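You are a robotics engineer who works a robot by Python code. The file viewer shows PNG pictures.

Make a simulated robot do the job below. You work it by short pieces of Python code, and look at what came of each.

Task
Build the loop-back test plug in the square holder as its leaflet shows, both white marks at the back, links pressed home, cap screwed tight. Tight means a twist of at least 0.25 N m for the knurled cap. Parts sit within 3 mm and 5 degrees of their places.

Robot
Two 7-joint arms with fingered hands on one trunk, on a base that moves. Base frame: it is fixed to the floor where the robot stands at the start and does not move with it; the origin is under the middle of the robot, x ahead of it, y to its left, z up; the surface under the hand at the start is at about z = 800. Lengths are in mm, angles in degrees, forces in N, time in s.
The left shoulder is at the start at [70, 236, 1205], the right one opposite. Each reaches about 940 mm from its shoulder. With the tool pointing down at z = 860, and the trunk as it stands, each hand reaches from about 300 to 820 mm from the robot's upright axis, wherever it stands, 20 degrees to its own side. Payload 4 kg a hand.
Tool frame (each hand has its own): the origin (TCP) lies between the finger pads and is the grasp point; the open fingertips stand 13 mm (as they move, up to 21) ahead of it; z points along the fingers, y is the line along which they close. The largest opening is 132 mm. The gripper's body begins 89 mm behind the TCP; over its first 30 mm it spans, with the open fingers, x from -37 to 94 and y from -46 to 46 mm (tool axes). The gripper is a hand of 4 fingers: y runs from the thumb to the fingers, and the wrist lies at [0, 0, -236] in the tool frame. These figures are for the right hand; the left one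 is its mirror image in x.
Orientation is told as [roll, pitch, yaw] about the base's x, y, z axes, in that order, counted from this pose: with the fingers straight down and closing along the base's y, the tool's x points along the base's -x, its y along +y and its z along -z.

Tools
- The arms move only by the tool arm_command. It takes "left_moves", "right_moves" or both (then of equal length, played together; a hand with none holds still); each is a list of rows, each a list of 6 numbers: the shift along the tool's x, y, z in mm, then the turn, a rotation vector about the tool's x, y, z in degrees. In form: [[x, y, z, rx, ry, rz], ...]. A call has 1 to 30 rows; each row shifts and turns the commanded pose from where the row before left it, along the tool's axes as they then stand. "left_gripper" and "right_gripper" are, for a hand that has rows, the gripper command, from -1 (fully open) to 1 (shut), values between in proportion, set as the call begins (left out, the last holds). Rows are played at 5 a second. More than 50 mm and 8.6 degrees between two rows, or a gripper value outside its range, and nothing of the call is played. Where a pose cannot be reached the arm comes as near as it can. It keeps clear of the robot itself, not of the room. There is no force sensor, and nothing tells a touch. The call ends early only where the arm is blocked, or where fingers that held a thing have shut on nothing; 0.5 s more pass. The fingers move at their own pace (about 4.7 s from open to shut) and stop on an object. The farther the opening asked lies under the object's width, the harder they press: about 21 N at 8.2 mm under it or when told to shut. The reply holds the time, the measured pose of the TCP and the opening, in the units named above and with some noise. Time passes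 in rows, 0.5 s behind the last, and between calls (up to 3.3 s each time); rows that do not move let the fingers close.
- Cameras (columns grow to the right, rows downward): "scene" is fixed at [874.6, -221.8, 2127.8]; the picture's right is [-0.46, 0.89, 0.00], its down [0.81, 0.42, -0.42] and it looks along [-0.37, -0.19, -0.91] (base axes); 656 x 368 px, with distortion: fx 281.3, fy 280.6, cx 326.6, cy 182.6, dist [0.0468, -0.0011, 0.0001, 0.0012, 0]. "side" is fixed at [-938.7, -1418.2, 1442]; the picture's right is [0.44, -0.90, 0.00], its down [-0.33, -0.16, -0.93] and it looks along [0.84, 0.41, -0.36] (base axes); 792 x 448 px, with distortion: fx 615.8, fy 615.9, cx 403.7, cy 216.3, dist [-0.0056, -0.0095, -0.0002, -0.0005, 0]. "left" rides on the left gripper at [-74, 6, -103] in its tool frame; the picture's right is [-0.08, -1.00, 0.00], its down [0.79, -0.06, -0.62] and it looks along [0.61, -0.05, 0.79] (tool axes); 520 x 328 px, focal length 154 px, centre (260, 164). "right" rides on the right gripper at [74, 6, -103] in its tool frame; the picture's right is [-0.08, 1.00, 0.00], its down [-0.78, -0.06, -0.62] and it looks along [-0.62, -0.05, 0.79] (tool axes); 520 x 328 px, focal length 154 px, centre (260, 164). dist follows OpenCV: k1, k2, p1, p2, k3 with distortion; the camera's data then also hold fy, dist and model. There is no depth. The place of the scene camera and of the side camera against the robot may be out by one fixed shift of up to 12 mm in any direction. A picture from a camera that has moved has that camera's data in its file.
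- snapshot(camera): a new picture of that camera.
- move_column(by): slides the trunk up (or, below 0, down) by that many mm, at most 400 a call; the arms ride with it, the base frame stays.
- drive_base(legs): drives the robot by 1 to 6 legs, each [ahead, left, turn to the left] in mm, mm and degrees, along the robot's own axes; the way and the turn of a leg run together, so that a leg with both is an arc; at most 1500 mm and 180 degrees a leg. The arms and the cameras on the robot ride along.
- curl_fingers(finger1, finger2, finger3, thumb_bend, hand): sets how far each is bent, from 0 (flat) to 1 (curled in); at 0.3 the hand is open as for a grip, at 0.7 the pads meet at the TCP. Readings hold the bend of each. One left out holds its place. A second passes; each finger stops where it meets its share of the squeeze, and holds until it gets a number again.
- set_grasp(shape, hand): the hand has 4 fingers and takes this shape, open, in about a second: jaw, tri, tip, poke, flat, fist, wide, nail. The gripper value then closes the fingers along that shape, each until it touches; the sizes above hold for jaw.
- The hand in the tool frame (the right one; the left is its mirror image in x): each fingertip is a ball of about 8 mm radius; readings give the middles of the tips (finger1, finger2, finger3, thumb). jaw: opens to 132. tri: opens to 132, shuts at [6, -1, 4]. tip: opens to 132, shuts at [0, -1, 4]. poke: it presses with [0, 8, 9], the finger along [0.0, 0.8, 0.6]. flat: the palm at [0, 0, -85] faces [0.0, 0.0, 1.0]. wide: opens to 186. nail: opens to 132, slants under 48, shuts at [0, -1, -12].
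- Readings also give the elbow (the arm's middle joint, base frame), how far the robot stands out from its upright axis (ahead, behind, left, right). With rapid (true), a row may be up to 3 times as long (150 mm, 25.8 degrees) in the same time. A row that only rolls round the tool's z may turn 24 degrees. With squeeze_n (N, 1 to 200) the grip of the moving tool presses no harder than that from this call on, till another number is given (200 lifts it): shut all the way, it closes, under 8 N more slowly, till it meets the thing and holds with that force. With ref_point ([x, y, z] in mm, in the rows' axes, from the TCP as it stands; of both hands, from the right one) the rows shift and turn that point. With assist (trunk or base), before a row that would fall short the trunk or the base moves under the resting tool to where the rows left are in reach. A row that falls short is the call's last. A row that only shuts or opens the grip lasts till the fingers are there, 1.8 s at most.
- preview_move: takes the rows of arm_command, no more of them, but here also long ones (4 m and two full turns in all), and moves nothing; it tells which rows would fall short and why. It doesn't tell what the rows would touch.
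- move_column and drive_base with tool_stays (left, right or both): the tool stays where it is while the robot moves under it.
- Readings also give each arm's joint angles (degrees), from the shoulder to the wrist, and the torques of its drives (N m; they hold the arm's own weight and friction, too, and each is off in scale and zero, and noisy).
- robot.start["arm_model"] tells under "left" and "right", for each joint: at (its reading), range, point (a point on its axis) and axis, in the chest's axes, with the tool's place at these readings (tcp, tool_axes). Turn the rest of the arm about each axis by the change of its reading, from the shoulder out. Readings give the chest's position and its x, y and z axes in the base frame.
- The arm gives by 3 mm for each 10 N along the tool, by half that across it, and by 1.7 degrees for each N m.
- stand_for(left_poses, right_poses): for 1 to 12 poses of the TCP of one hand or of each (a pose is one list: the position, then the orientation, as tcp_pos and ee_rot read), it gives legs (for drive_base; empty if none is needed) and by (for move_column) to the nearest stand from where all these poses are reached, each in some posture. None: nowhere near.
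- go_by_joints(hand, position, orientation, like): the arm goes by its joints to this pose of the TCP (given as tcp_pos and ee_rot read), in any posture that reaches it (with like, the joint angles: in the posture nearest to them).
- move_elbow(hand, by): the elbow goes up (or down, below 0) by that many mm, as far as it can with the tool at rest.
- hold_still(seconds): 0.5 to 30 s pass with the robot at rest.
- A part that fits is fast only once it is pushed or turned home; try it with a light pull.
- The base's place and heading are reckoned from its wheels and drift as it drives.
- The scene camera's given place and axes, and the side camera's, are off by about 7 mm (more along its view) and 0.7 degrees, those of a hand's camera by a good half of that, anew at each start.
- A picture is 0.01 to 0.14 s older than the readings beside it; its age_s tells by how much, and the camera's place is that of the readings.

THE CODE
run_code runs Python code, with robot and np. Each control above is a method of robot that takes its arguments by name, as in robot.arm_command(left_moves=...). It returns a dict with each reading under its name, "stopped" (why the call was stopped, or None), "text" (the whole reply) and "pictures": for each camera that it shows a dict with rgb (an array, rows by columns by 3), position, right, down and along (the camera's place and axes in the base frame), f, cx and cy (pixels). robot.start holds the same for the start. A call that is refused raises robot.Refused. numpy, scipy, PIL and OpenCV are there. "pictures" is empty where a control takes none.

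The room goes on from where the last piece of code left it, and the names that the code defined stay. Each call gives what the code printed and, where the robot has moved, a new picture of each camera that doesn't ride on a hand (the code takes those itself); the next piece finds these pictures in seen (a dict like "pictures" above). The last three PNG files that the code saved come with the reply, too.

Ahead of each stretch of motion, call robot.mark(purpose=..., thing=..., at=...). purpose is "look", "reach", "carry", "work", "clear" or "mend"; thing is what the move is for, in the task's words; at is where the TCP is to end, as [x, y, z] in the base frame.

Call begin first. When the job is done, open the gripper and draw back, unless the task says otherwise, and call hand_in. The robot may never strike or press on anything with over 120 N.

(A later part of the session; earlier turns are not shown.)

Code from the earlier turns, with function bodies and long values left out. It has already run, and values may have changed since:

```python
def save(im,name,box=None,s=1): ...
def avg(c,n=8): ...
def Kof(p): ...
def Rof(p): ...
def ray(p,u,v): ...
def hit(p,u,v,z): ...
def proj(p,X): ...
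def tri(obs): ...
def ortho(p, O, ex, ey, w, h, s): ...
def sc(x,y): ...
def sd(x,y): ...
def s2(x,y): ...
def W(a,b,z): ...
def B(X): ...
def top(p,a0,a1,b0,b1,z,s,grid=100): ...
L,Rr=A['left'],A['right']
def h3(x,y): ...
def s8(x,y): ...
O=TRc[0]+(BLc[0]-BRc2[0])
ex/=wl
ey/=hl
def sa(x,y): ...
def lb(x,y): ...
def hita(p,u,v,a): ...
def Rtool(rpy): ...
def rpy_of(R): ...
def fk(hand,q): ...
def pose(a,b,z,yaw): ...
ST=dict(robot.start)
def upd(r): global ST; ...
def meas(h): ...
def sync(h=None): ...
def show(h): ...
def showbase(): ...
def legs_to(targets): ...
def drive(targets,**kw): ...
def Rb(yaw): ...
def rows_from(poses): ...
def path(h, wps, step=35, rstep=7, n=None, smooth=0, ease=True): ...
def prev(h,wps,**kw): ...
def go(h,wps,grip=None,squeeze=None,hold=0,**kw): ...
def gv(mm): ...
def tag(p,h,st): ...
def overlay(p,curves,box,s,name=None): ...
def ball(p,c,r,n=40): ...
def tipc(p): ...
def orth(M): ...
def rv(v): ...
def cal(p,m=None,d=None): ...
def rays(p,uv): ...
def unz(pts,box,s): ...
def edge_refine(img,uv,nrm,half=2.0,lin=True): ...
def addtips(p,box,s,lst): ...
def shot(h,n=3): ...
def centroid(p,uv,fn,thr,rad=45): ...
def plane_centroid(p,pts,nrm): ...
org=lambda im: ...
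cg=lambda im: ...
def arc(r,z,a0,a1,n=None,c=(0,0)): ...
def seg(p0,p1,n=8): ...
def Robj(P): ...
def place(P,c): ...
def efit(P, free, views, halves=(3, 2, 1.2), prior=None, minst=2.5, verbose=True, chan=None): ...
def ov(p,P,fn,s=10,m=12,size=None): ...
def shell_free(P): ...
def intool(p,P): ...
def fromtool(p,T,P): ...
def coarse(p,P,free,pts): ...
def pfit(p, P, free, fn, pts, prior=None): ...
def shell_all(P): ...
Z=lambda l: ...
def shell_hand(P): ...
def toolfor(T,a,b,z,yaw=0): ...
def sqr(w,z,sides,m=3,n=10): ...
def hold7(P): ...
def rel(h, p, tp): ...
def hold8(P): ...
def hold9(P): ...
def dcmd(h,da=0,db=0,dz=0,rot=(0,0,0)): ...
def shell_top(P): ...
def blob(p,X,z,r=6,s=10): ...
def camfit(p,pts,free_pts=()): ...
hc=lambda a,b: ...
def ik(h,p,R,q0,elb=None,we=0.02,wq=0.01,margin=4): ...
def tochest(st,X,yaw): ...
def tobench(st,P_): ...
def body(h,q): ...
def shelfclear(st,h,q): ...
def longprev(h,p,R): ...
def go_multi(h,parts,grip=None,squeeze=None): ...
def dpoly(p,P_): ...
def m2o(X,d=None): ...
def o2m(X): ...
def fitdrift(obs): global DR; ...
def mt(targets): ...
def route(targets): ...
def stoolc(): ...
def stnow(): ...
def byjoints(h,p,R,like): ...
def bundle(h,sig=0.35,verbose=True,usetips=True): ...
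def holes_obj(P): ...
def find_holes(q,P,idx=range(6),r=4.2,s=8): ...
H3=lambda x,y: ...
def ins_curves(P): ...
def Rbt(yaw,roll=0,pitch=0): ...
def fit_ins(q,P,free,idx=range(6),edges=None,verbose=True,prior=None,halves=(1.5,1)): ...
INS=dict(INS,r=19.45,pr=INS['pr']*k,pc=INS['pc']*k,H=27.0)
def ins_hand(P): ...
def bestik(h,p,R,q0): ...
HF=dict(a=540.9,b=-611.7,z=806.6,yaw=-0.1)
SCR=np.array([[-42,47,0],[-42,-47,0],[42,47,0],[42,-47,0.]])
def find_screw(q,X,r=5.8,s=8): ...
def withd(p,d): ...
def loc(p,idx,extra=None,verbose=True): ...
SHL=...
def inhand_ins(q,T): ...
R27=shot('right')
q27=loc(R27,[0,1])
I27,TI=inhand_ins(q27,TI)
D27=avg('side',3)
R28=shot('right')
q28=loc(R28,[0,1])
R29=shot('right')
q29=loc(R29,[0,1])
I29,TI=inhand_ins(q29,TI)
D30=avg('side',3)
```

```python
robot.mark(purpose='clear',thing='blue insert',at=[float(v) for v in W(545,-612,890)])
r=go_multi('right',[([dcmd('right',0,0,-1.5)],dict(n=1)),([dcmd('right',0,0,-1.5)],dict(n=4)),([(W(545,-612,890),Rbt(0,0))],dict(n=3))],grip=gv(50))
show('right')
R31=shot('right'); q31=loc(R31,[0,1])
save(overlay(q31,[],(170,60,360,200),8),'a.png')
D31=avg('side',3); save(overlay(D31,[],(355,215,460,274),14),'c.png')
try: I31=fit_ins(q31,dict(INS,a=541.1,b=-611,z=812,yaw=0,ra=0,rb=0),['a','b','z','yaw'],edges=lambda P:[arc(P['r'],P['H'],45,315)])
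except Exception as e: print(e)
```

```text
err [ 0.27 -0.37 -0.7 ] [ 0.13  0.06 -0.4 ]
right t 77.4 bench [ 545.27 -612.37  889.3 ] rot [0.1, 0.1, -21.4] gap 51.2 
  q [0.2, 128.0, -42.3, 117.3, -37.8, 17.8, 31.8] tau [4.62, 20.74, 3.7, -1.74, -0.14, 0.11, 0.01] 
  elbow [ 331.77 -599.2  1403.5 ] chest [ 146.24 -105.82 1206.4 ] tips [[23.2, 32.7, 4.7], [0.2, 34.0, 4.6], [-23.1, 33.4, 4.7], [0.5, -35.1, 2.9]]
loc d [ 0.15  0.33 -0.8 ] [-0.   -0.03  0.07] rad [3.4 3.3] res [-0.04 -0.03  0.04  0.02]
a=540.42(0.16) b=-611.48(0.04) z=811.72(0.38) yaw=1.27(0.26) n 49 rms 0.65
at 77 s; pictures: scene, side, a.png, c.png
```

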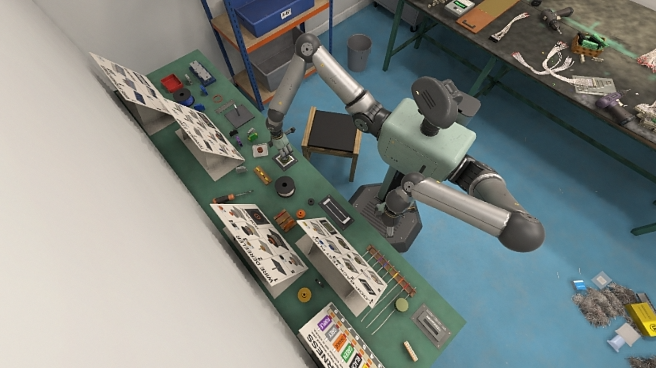

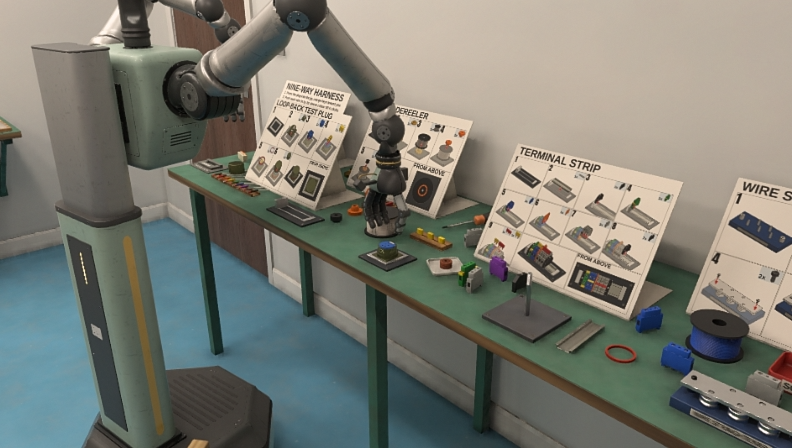

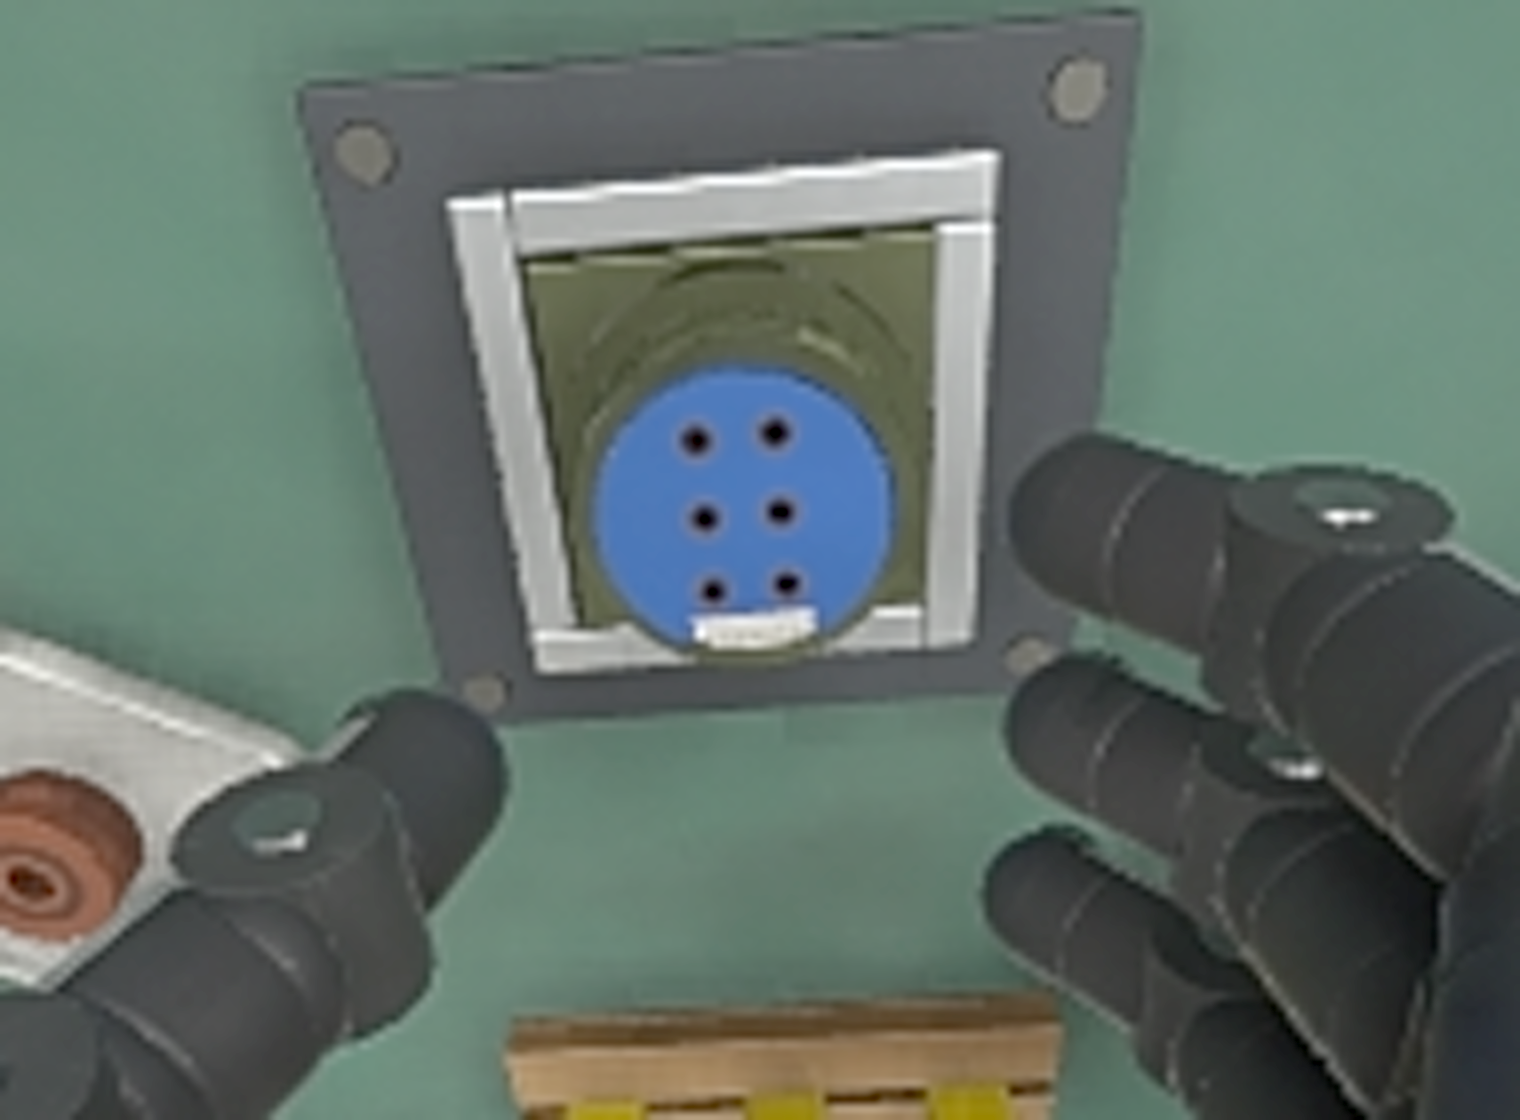

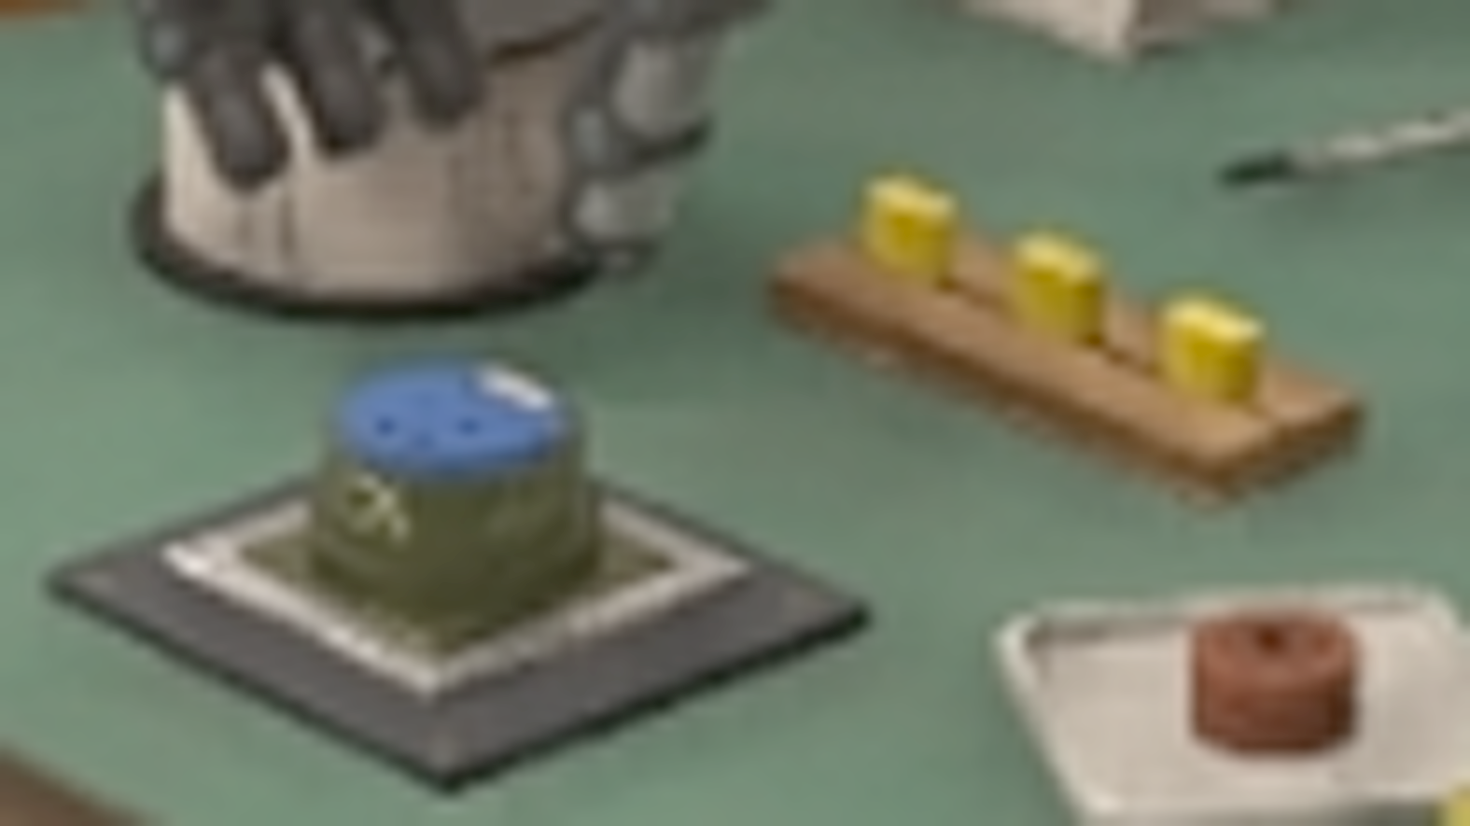

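```python
save(overlay(q31,[],(220,175,320,225),14),'a.png')
save(np.vstack([top(q31,660,730,-680,-540,z,10,10) for z in (812,828)]),'b.png')
save(ortho(cal(Rr),O-np.array([10,3,-8])+ex*305+ey*35,ex,ey,115,135,9),'c.png')
```

```text
at 77 s; pictures: a.png, b.png, c.png
```

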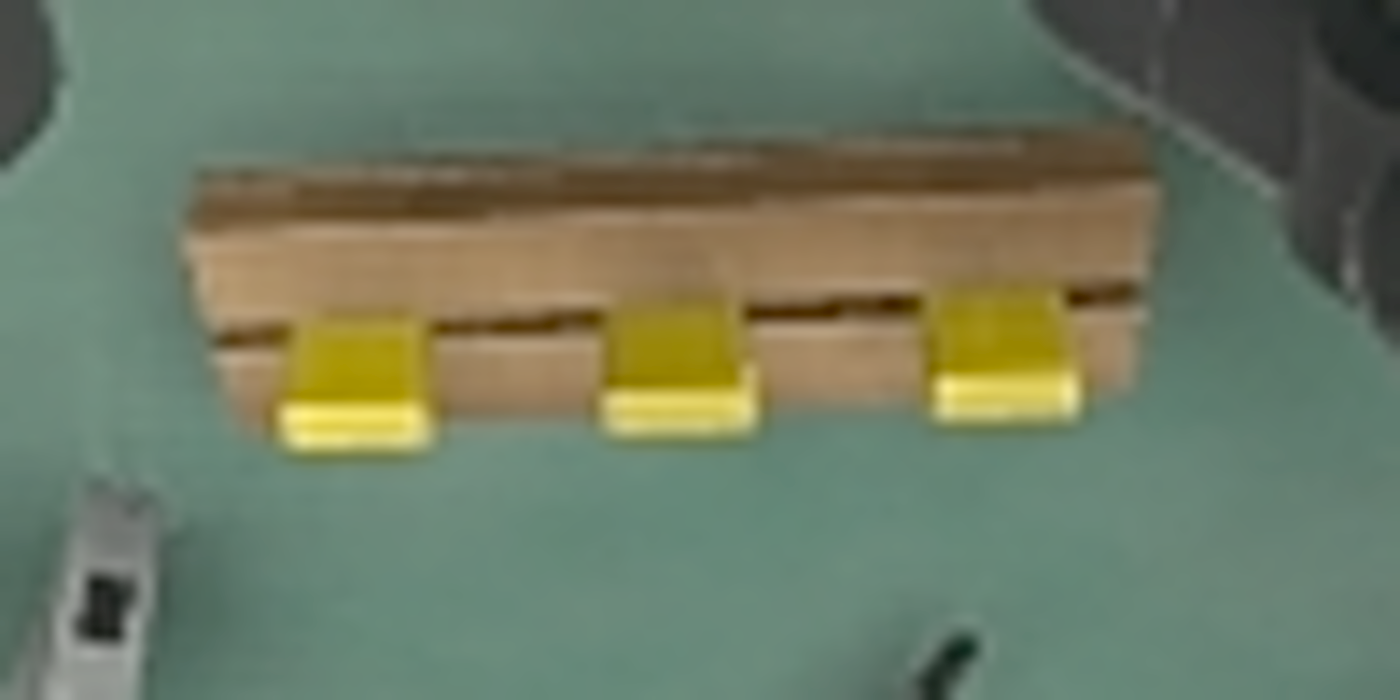

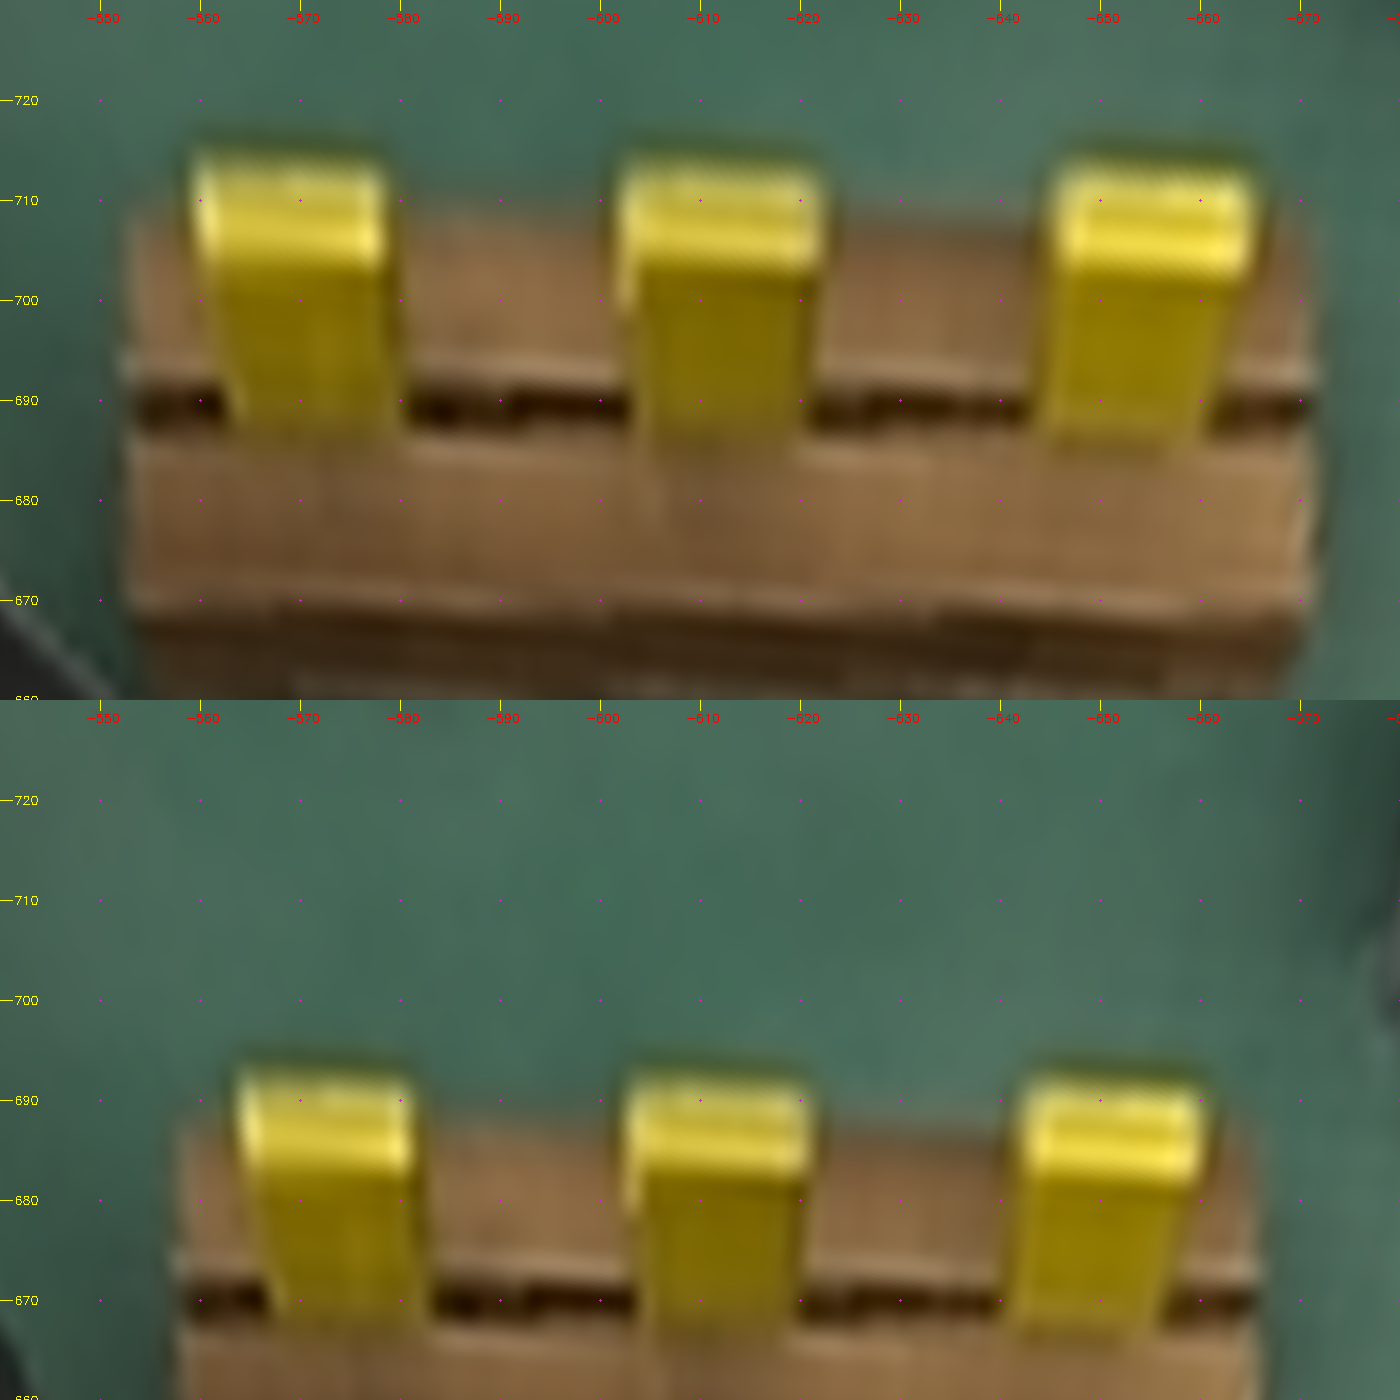

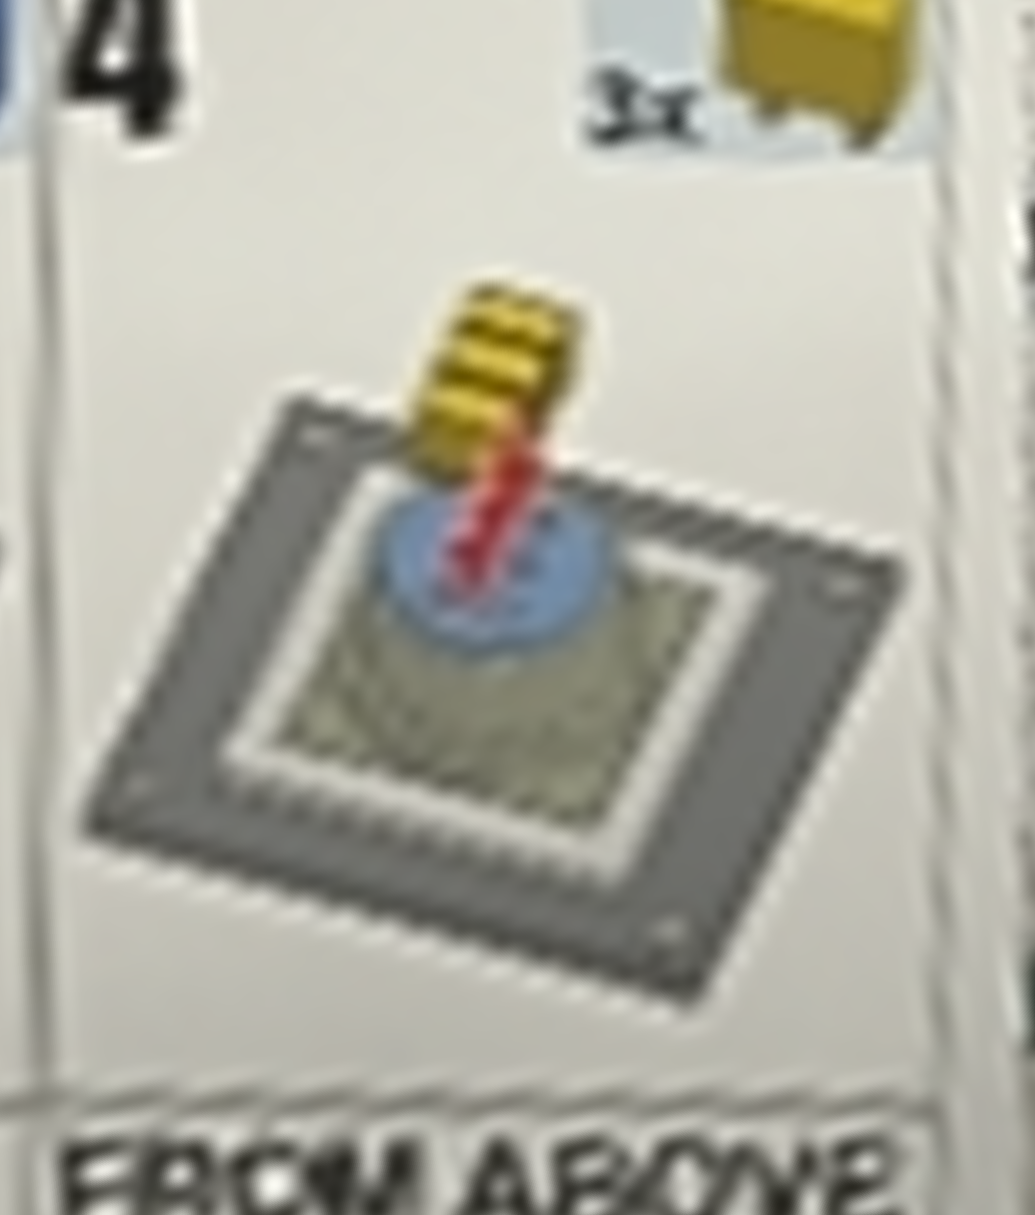

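```python
print(ST['right_bend'])
robot.mark(purpose='reach',thing='first link',at=[float(v) for v in W(690,-652,827)])
r=go('right',[(W(600,-628,890),Rbt(0,1)),(W(689,-652.5,862),Rbt(0,2))],grip=gv(24),n=6,smooth=30)
show('right'); print(ST['right_bend'])
R32=shot('right'); q32=cal(R32)
save(overlay(q32,tipc(q32),(190,80,380,200),8),'a.png')
save(np.vstack([top(q32,660,730,-690,-540,z,10,10) for z in (811,825)]),'b.png')
D32=avg('side',3); save(overlay(D32,[],(395,185,475,260),14),'c.png')
```

```text
[0.55, 0.54, 0.55, 0.55]
err [0.19 0.9  0.5 ] [-0.06  0.13 -0.2 ]
right t 79.1 bench [ 689.19 -651.6   862.5 ] rot [1.9, 0.1, -21.2] gap 23.5 
  q [-36.4, 122.7, -10.1, 83.7, -39.8, 32.3, 27.9] tau [10.7, 18.16, 3.11, -2.8, 0.23, 0.0, 0.09] 
  elbow [ 441.94 -586.8  1332.5 ] chest [ 147.41 -104.41 1204.7 ] tips [[23.3, 19.6, 6.2], [0.2, 20.9, 5.7], [-23.4, 19.7, 5.8], [0.6, -21.0, 2.9]]
[0.62, 0.62, 0.62, 0.63]
at 79 s; pictures: scene, side, a.png, b.png, c.png
```

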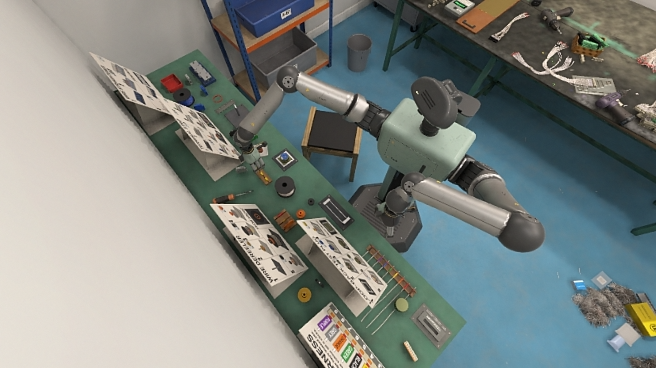

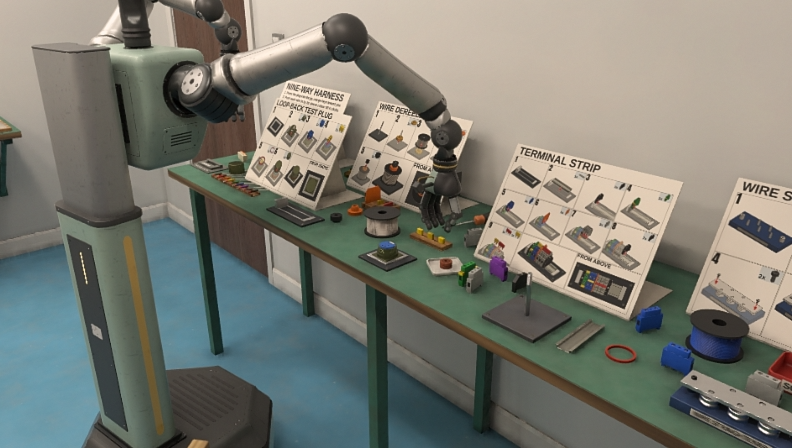

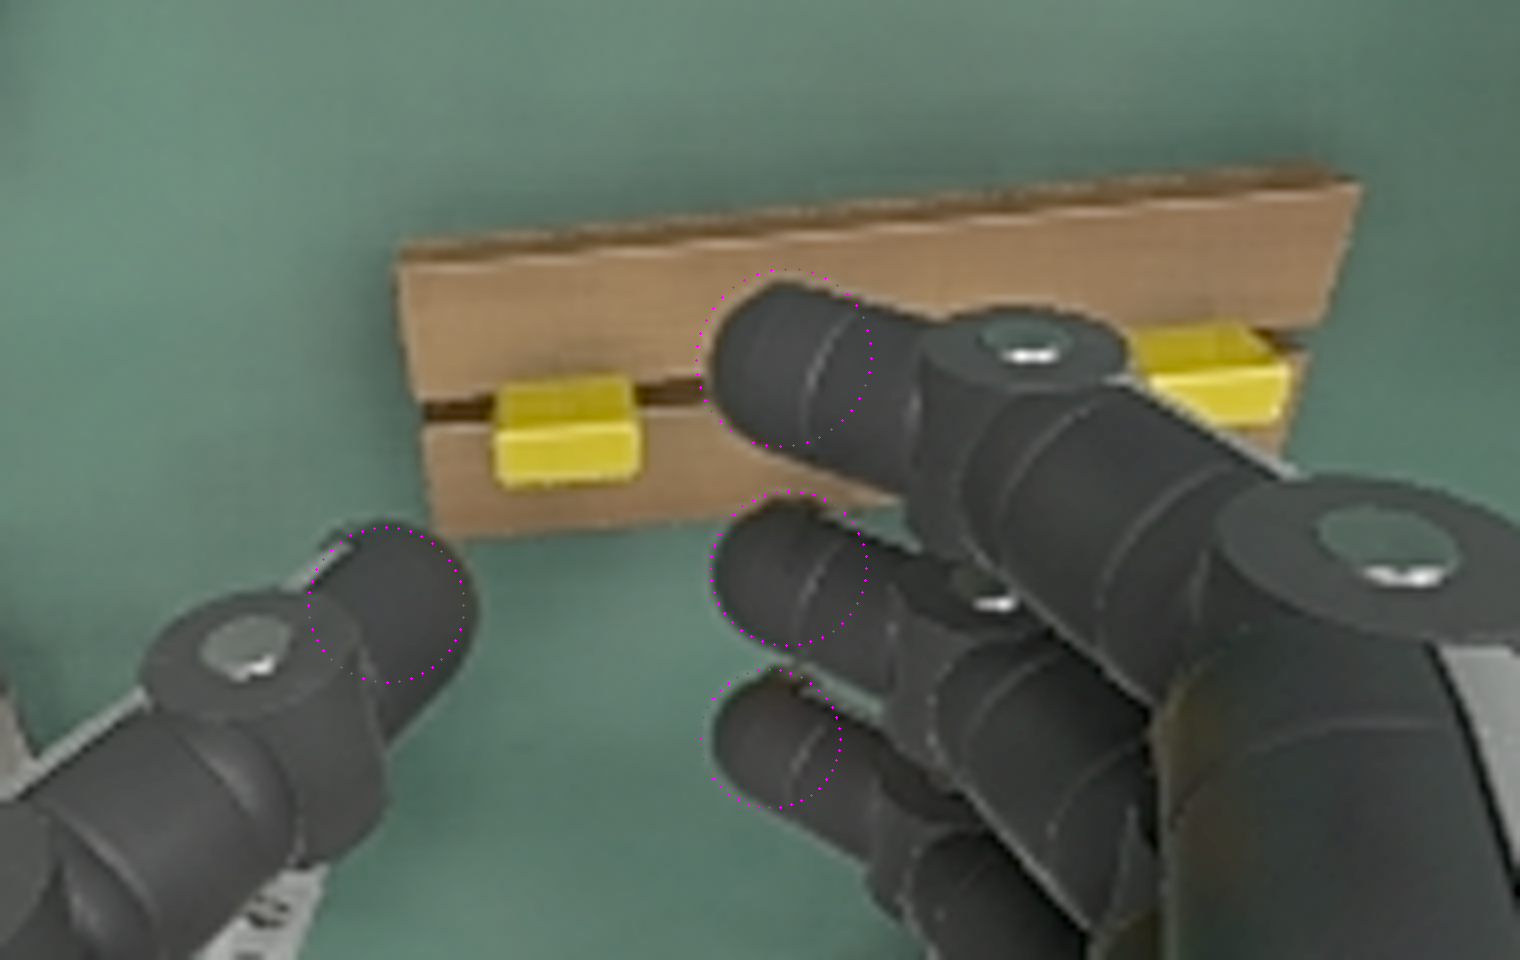

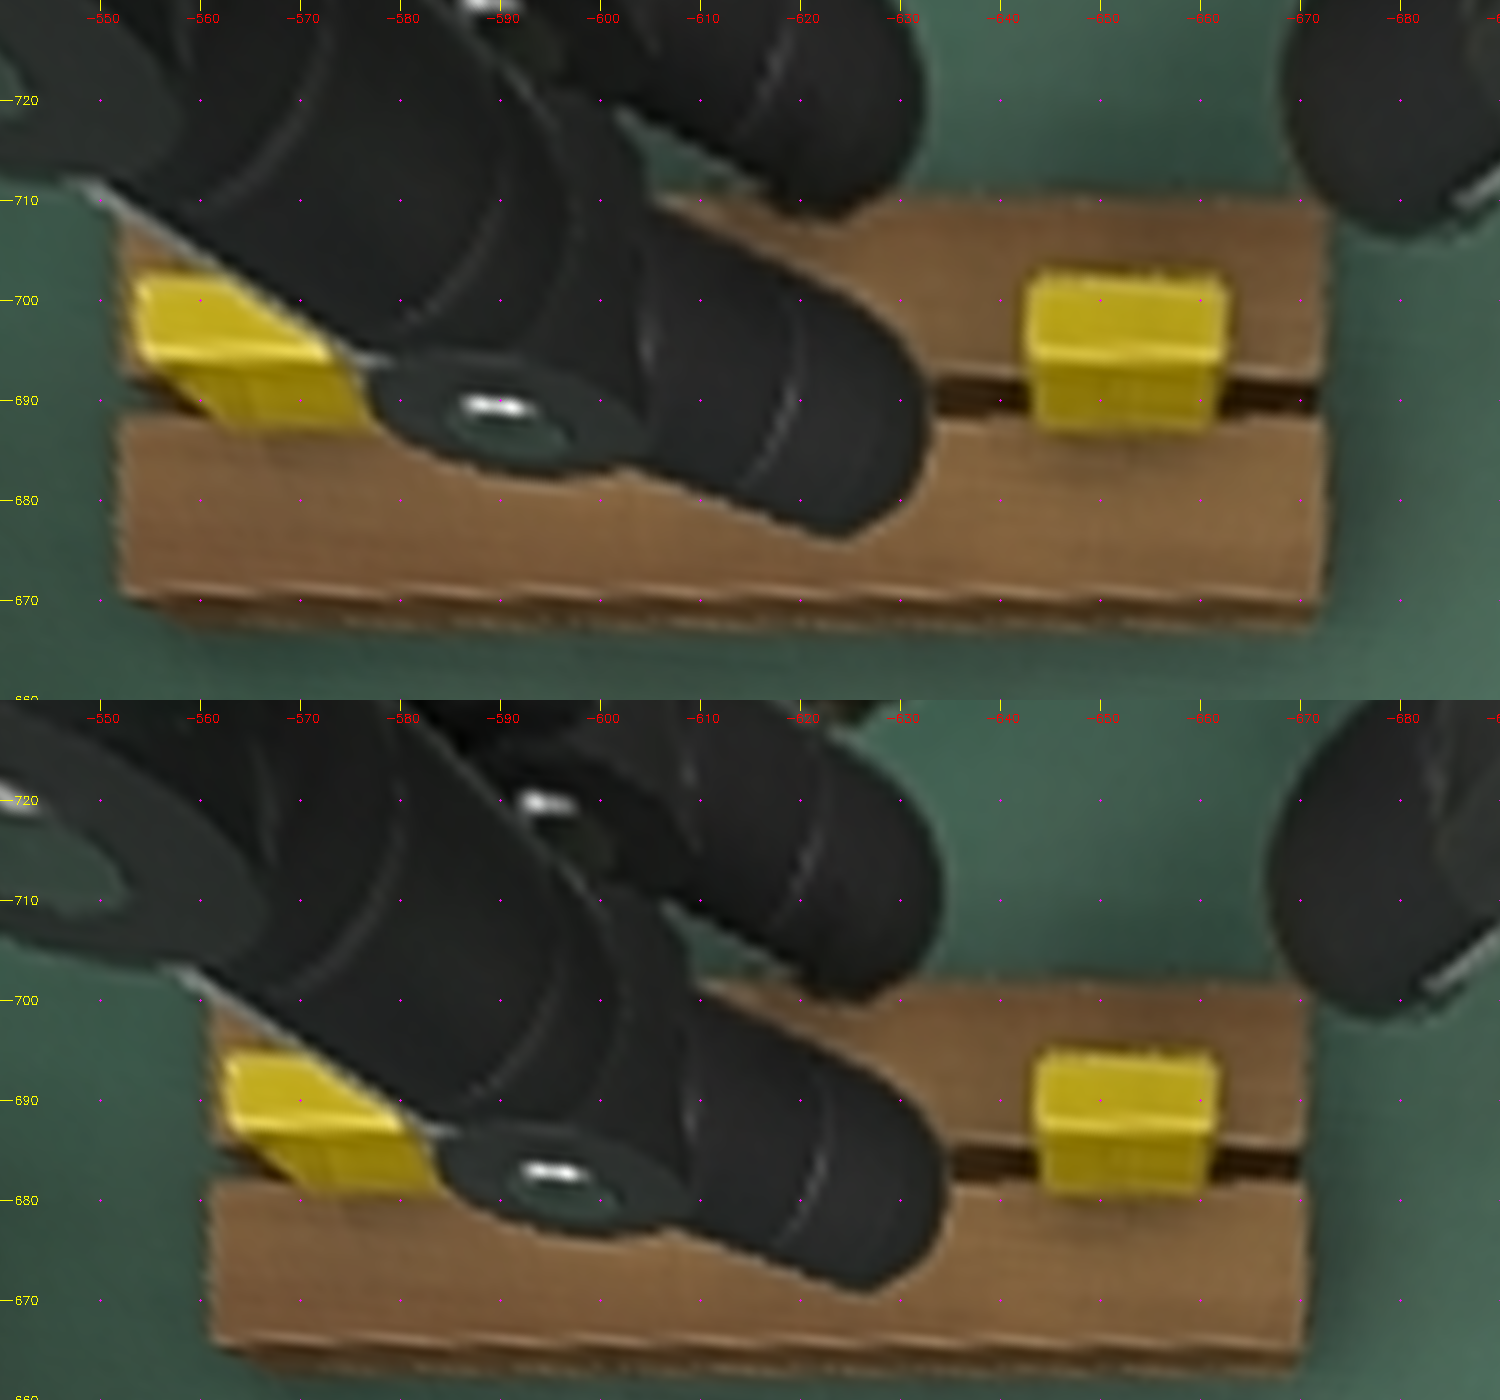

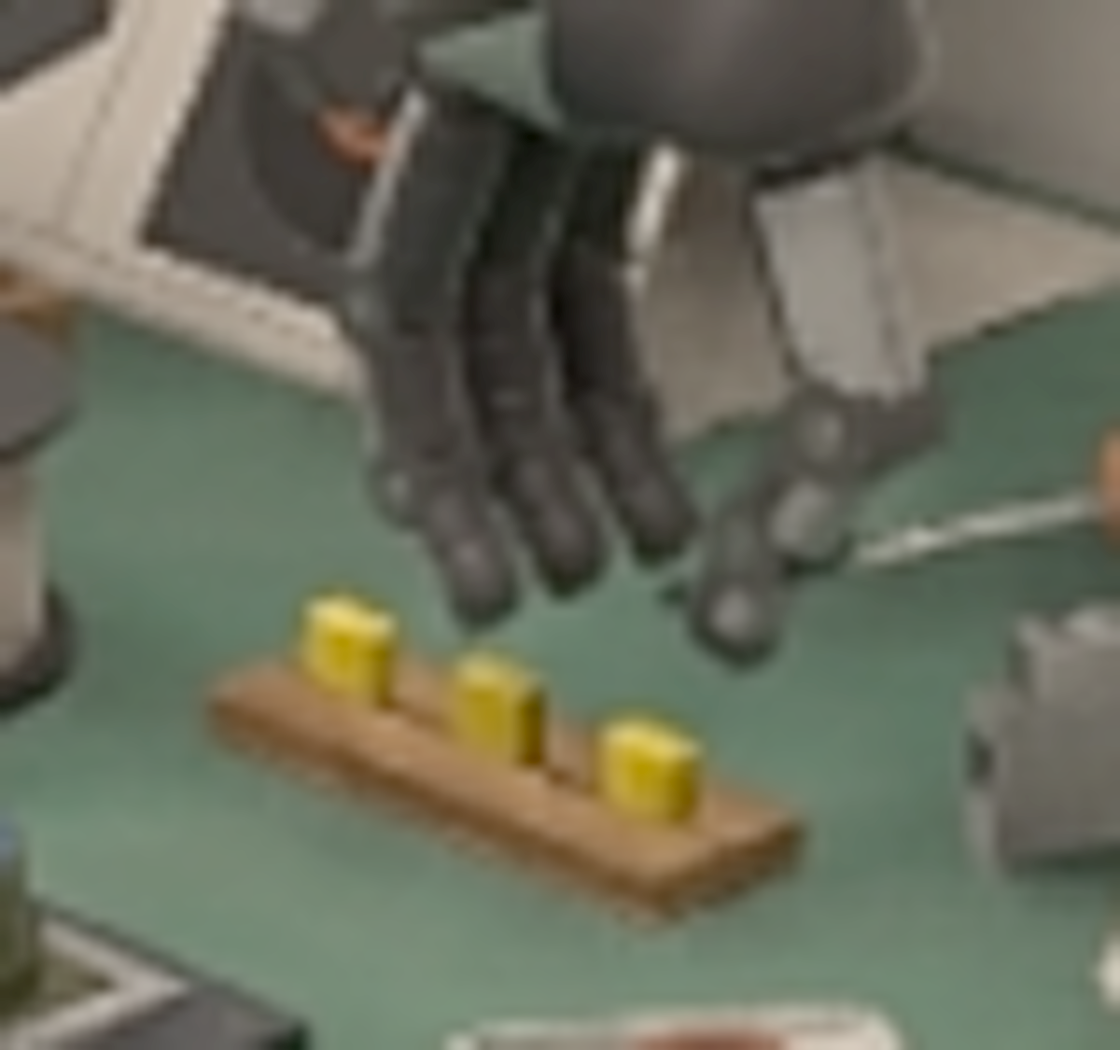

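```python
def link_all(P):
    t,l,h=P['T']/2,P['L']/2,P['Hh']
    return [seg([-t,-l+2,0],[-t,l-2,0],14),seg([-t,-l+2,h],[-t,l-2,h],14),seg([t,-l+2,h],[t,l-2,h],14),seg([-t+1.5,l,h],[t-1.5,l,h],5),seg([-t+1.5,-l,h],[t-1.5,-l,h],5),seg([-t,l,3],[-t,l,h-2],5),seg([-t,-l,3],[-t,-l,h-2],5)]
LK=dict(a=690.7,b=-652.5,z=811,yaw=0,ra=0,rb=0,T=8,L=18,Hh=14)
K32=efit(LK,['a','b','yaw','T','L','Hh'],[(q32,link_all)],halves=(1.2,1))
r=go('right',[rel('right',q32,(W(K32['a'],K32['b']-2.2,840),Rbt(0,2.2))),rel('right',q32,(W(K32['a'],K32['b']-3.0,826.3),Rbt(0,2.2)))],n=4)
show('right')
R33=shot('right'); q33=cal(R33)
K33=efit(K32,['a','b','yaw','T','L','Hh'],[(q33,link_all)],halves=(2,1.2,1))
save(overlay(q33,[place(K33,c) for c in link_all(K33)],(210,105,340,195),11),'a.png')
save(np.vstack([top(q33,660,730,-690,-540,z,10,10) for z in (811,825)]),'b.png')
D33=avg('side',3); save(overlay(D33,[],(395,185,475,260),14),'c.png')
```

```text
a=690.86(0.13) b=-652.46(0.08) yaw=-0.97(0.70) T=7.72(0.14) L=18.03(0.15) Hh=13.61(0.27) n 62 med px 0.10
err [-0.34 -0.46 -1.2 ] [0.05 0.12 0.07]
right t 80.3 bench [ 690.34 -656.83  824.6 ] rot [2.3, 0.0, -20.7] gap 23.3 
  q [-43.5, 120.9, -7.0, 80.9, -36.3, 31.1, 27.6] tau [10.95, 16.49, 2.76, -2.53, 0.14, 0.01, 0.03] 
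  elbow [ 452.56 -589.9  1311.9 ] chest [ 147.98 -104.51 1204.7 ] tips [[23.3, 19.6, 6.2], [0.2, 20.9, 5.7], [-23.4, 19.7, 5.8], [0.6, -21.0, 2.9]]
a=690.08(0.11) b=-652.70(0.07) yaw=-0.32(0.62) T=7.87(0.13) L=17.48(0.13) Hh=13.27(0.17) n 62 med px 0.10
at 80 s; pictures: scene, side, a.png, b.png, c.png
```

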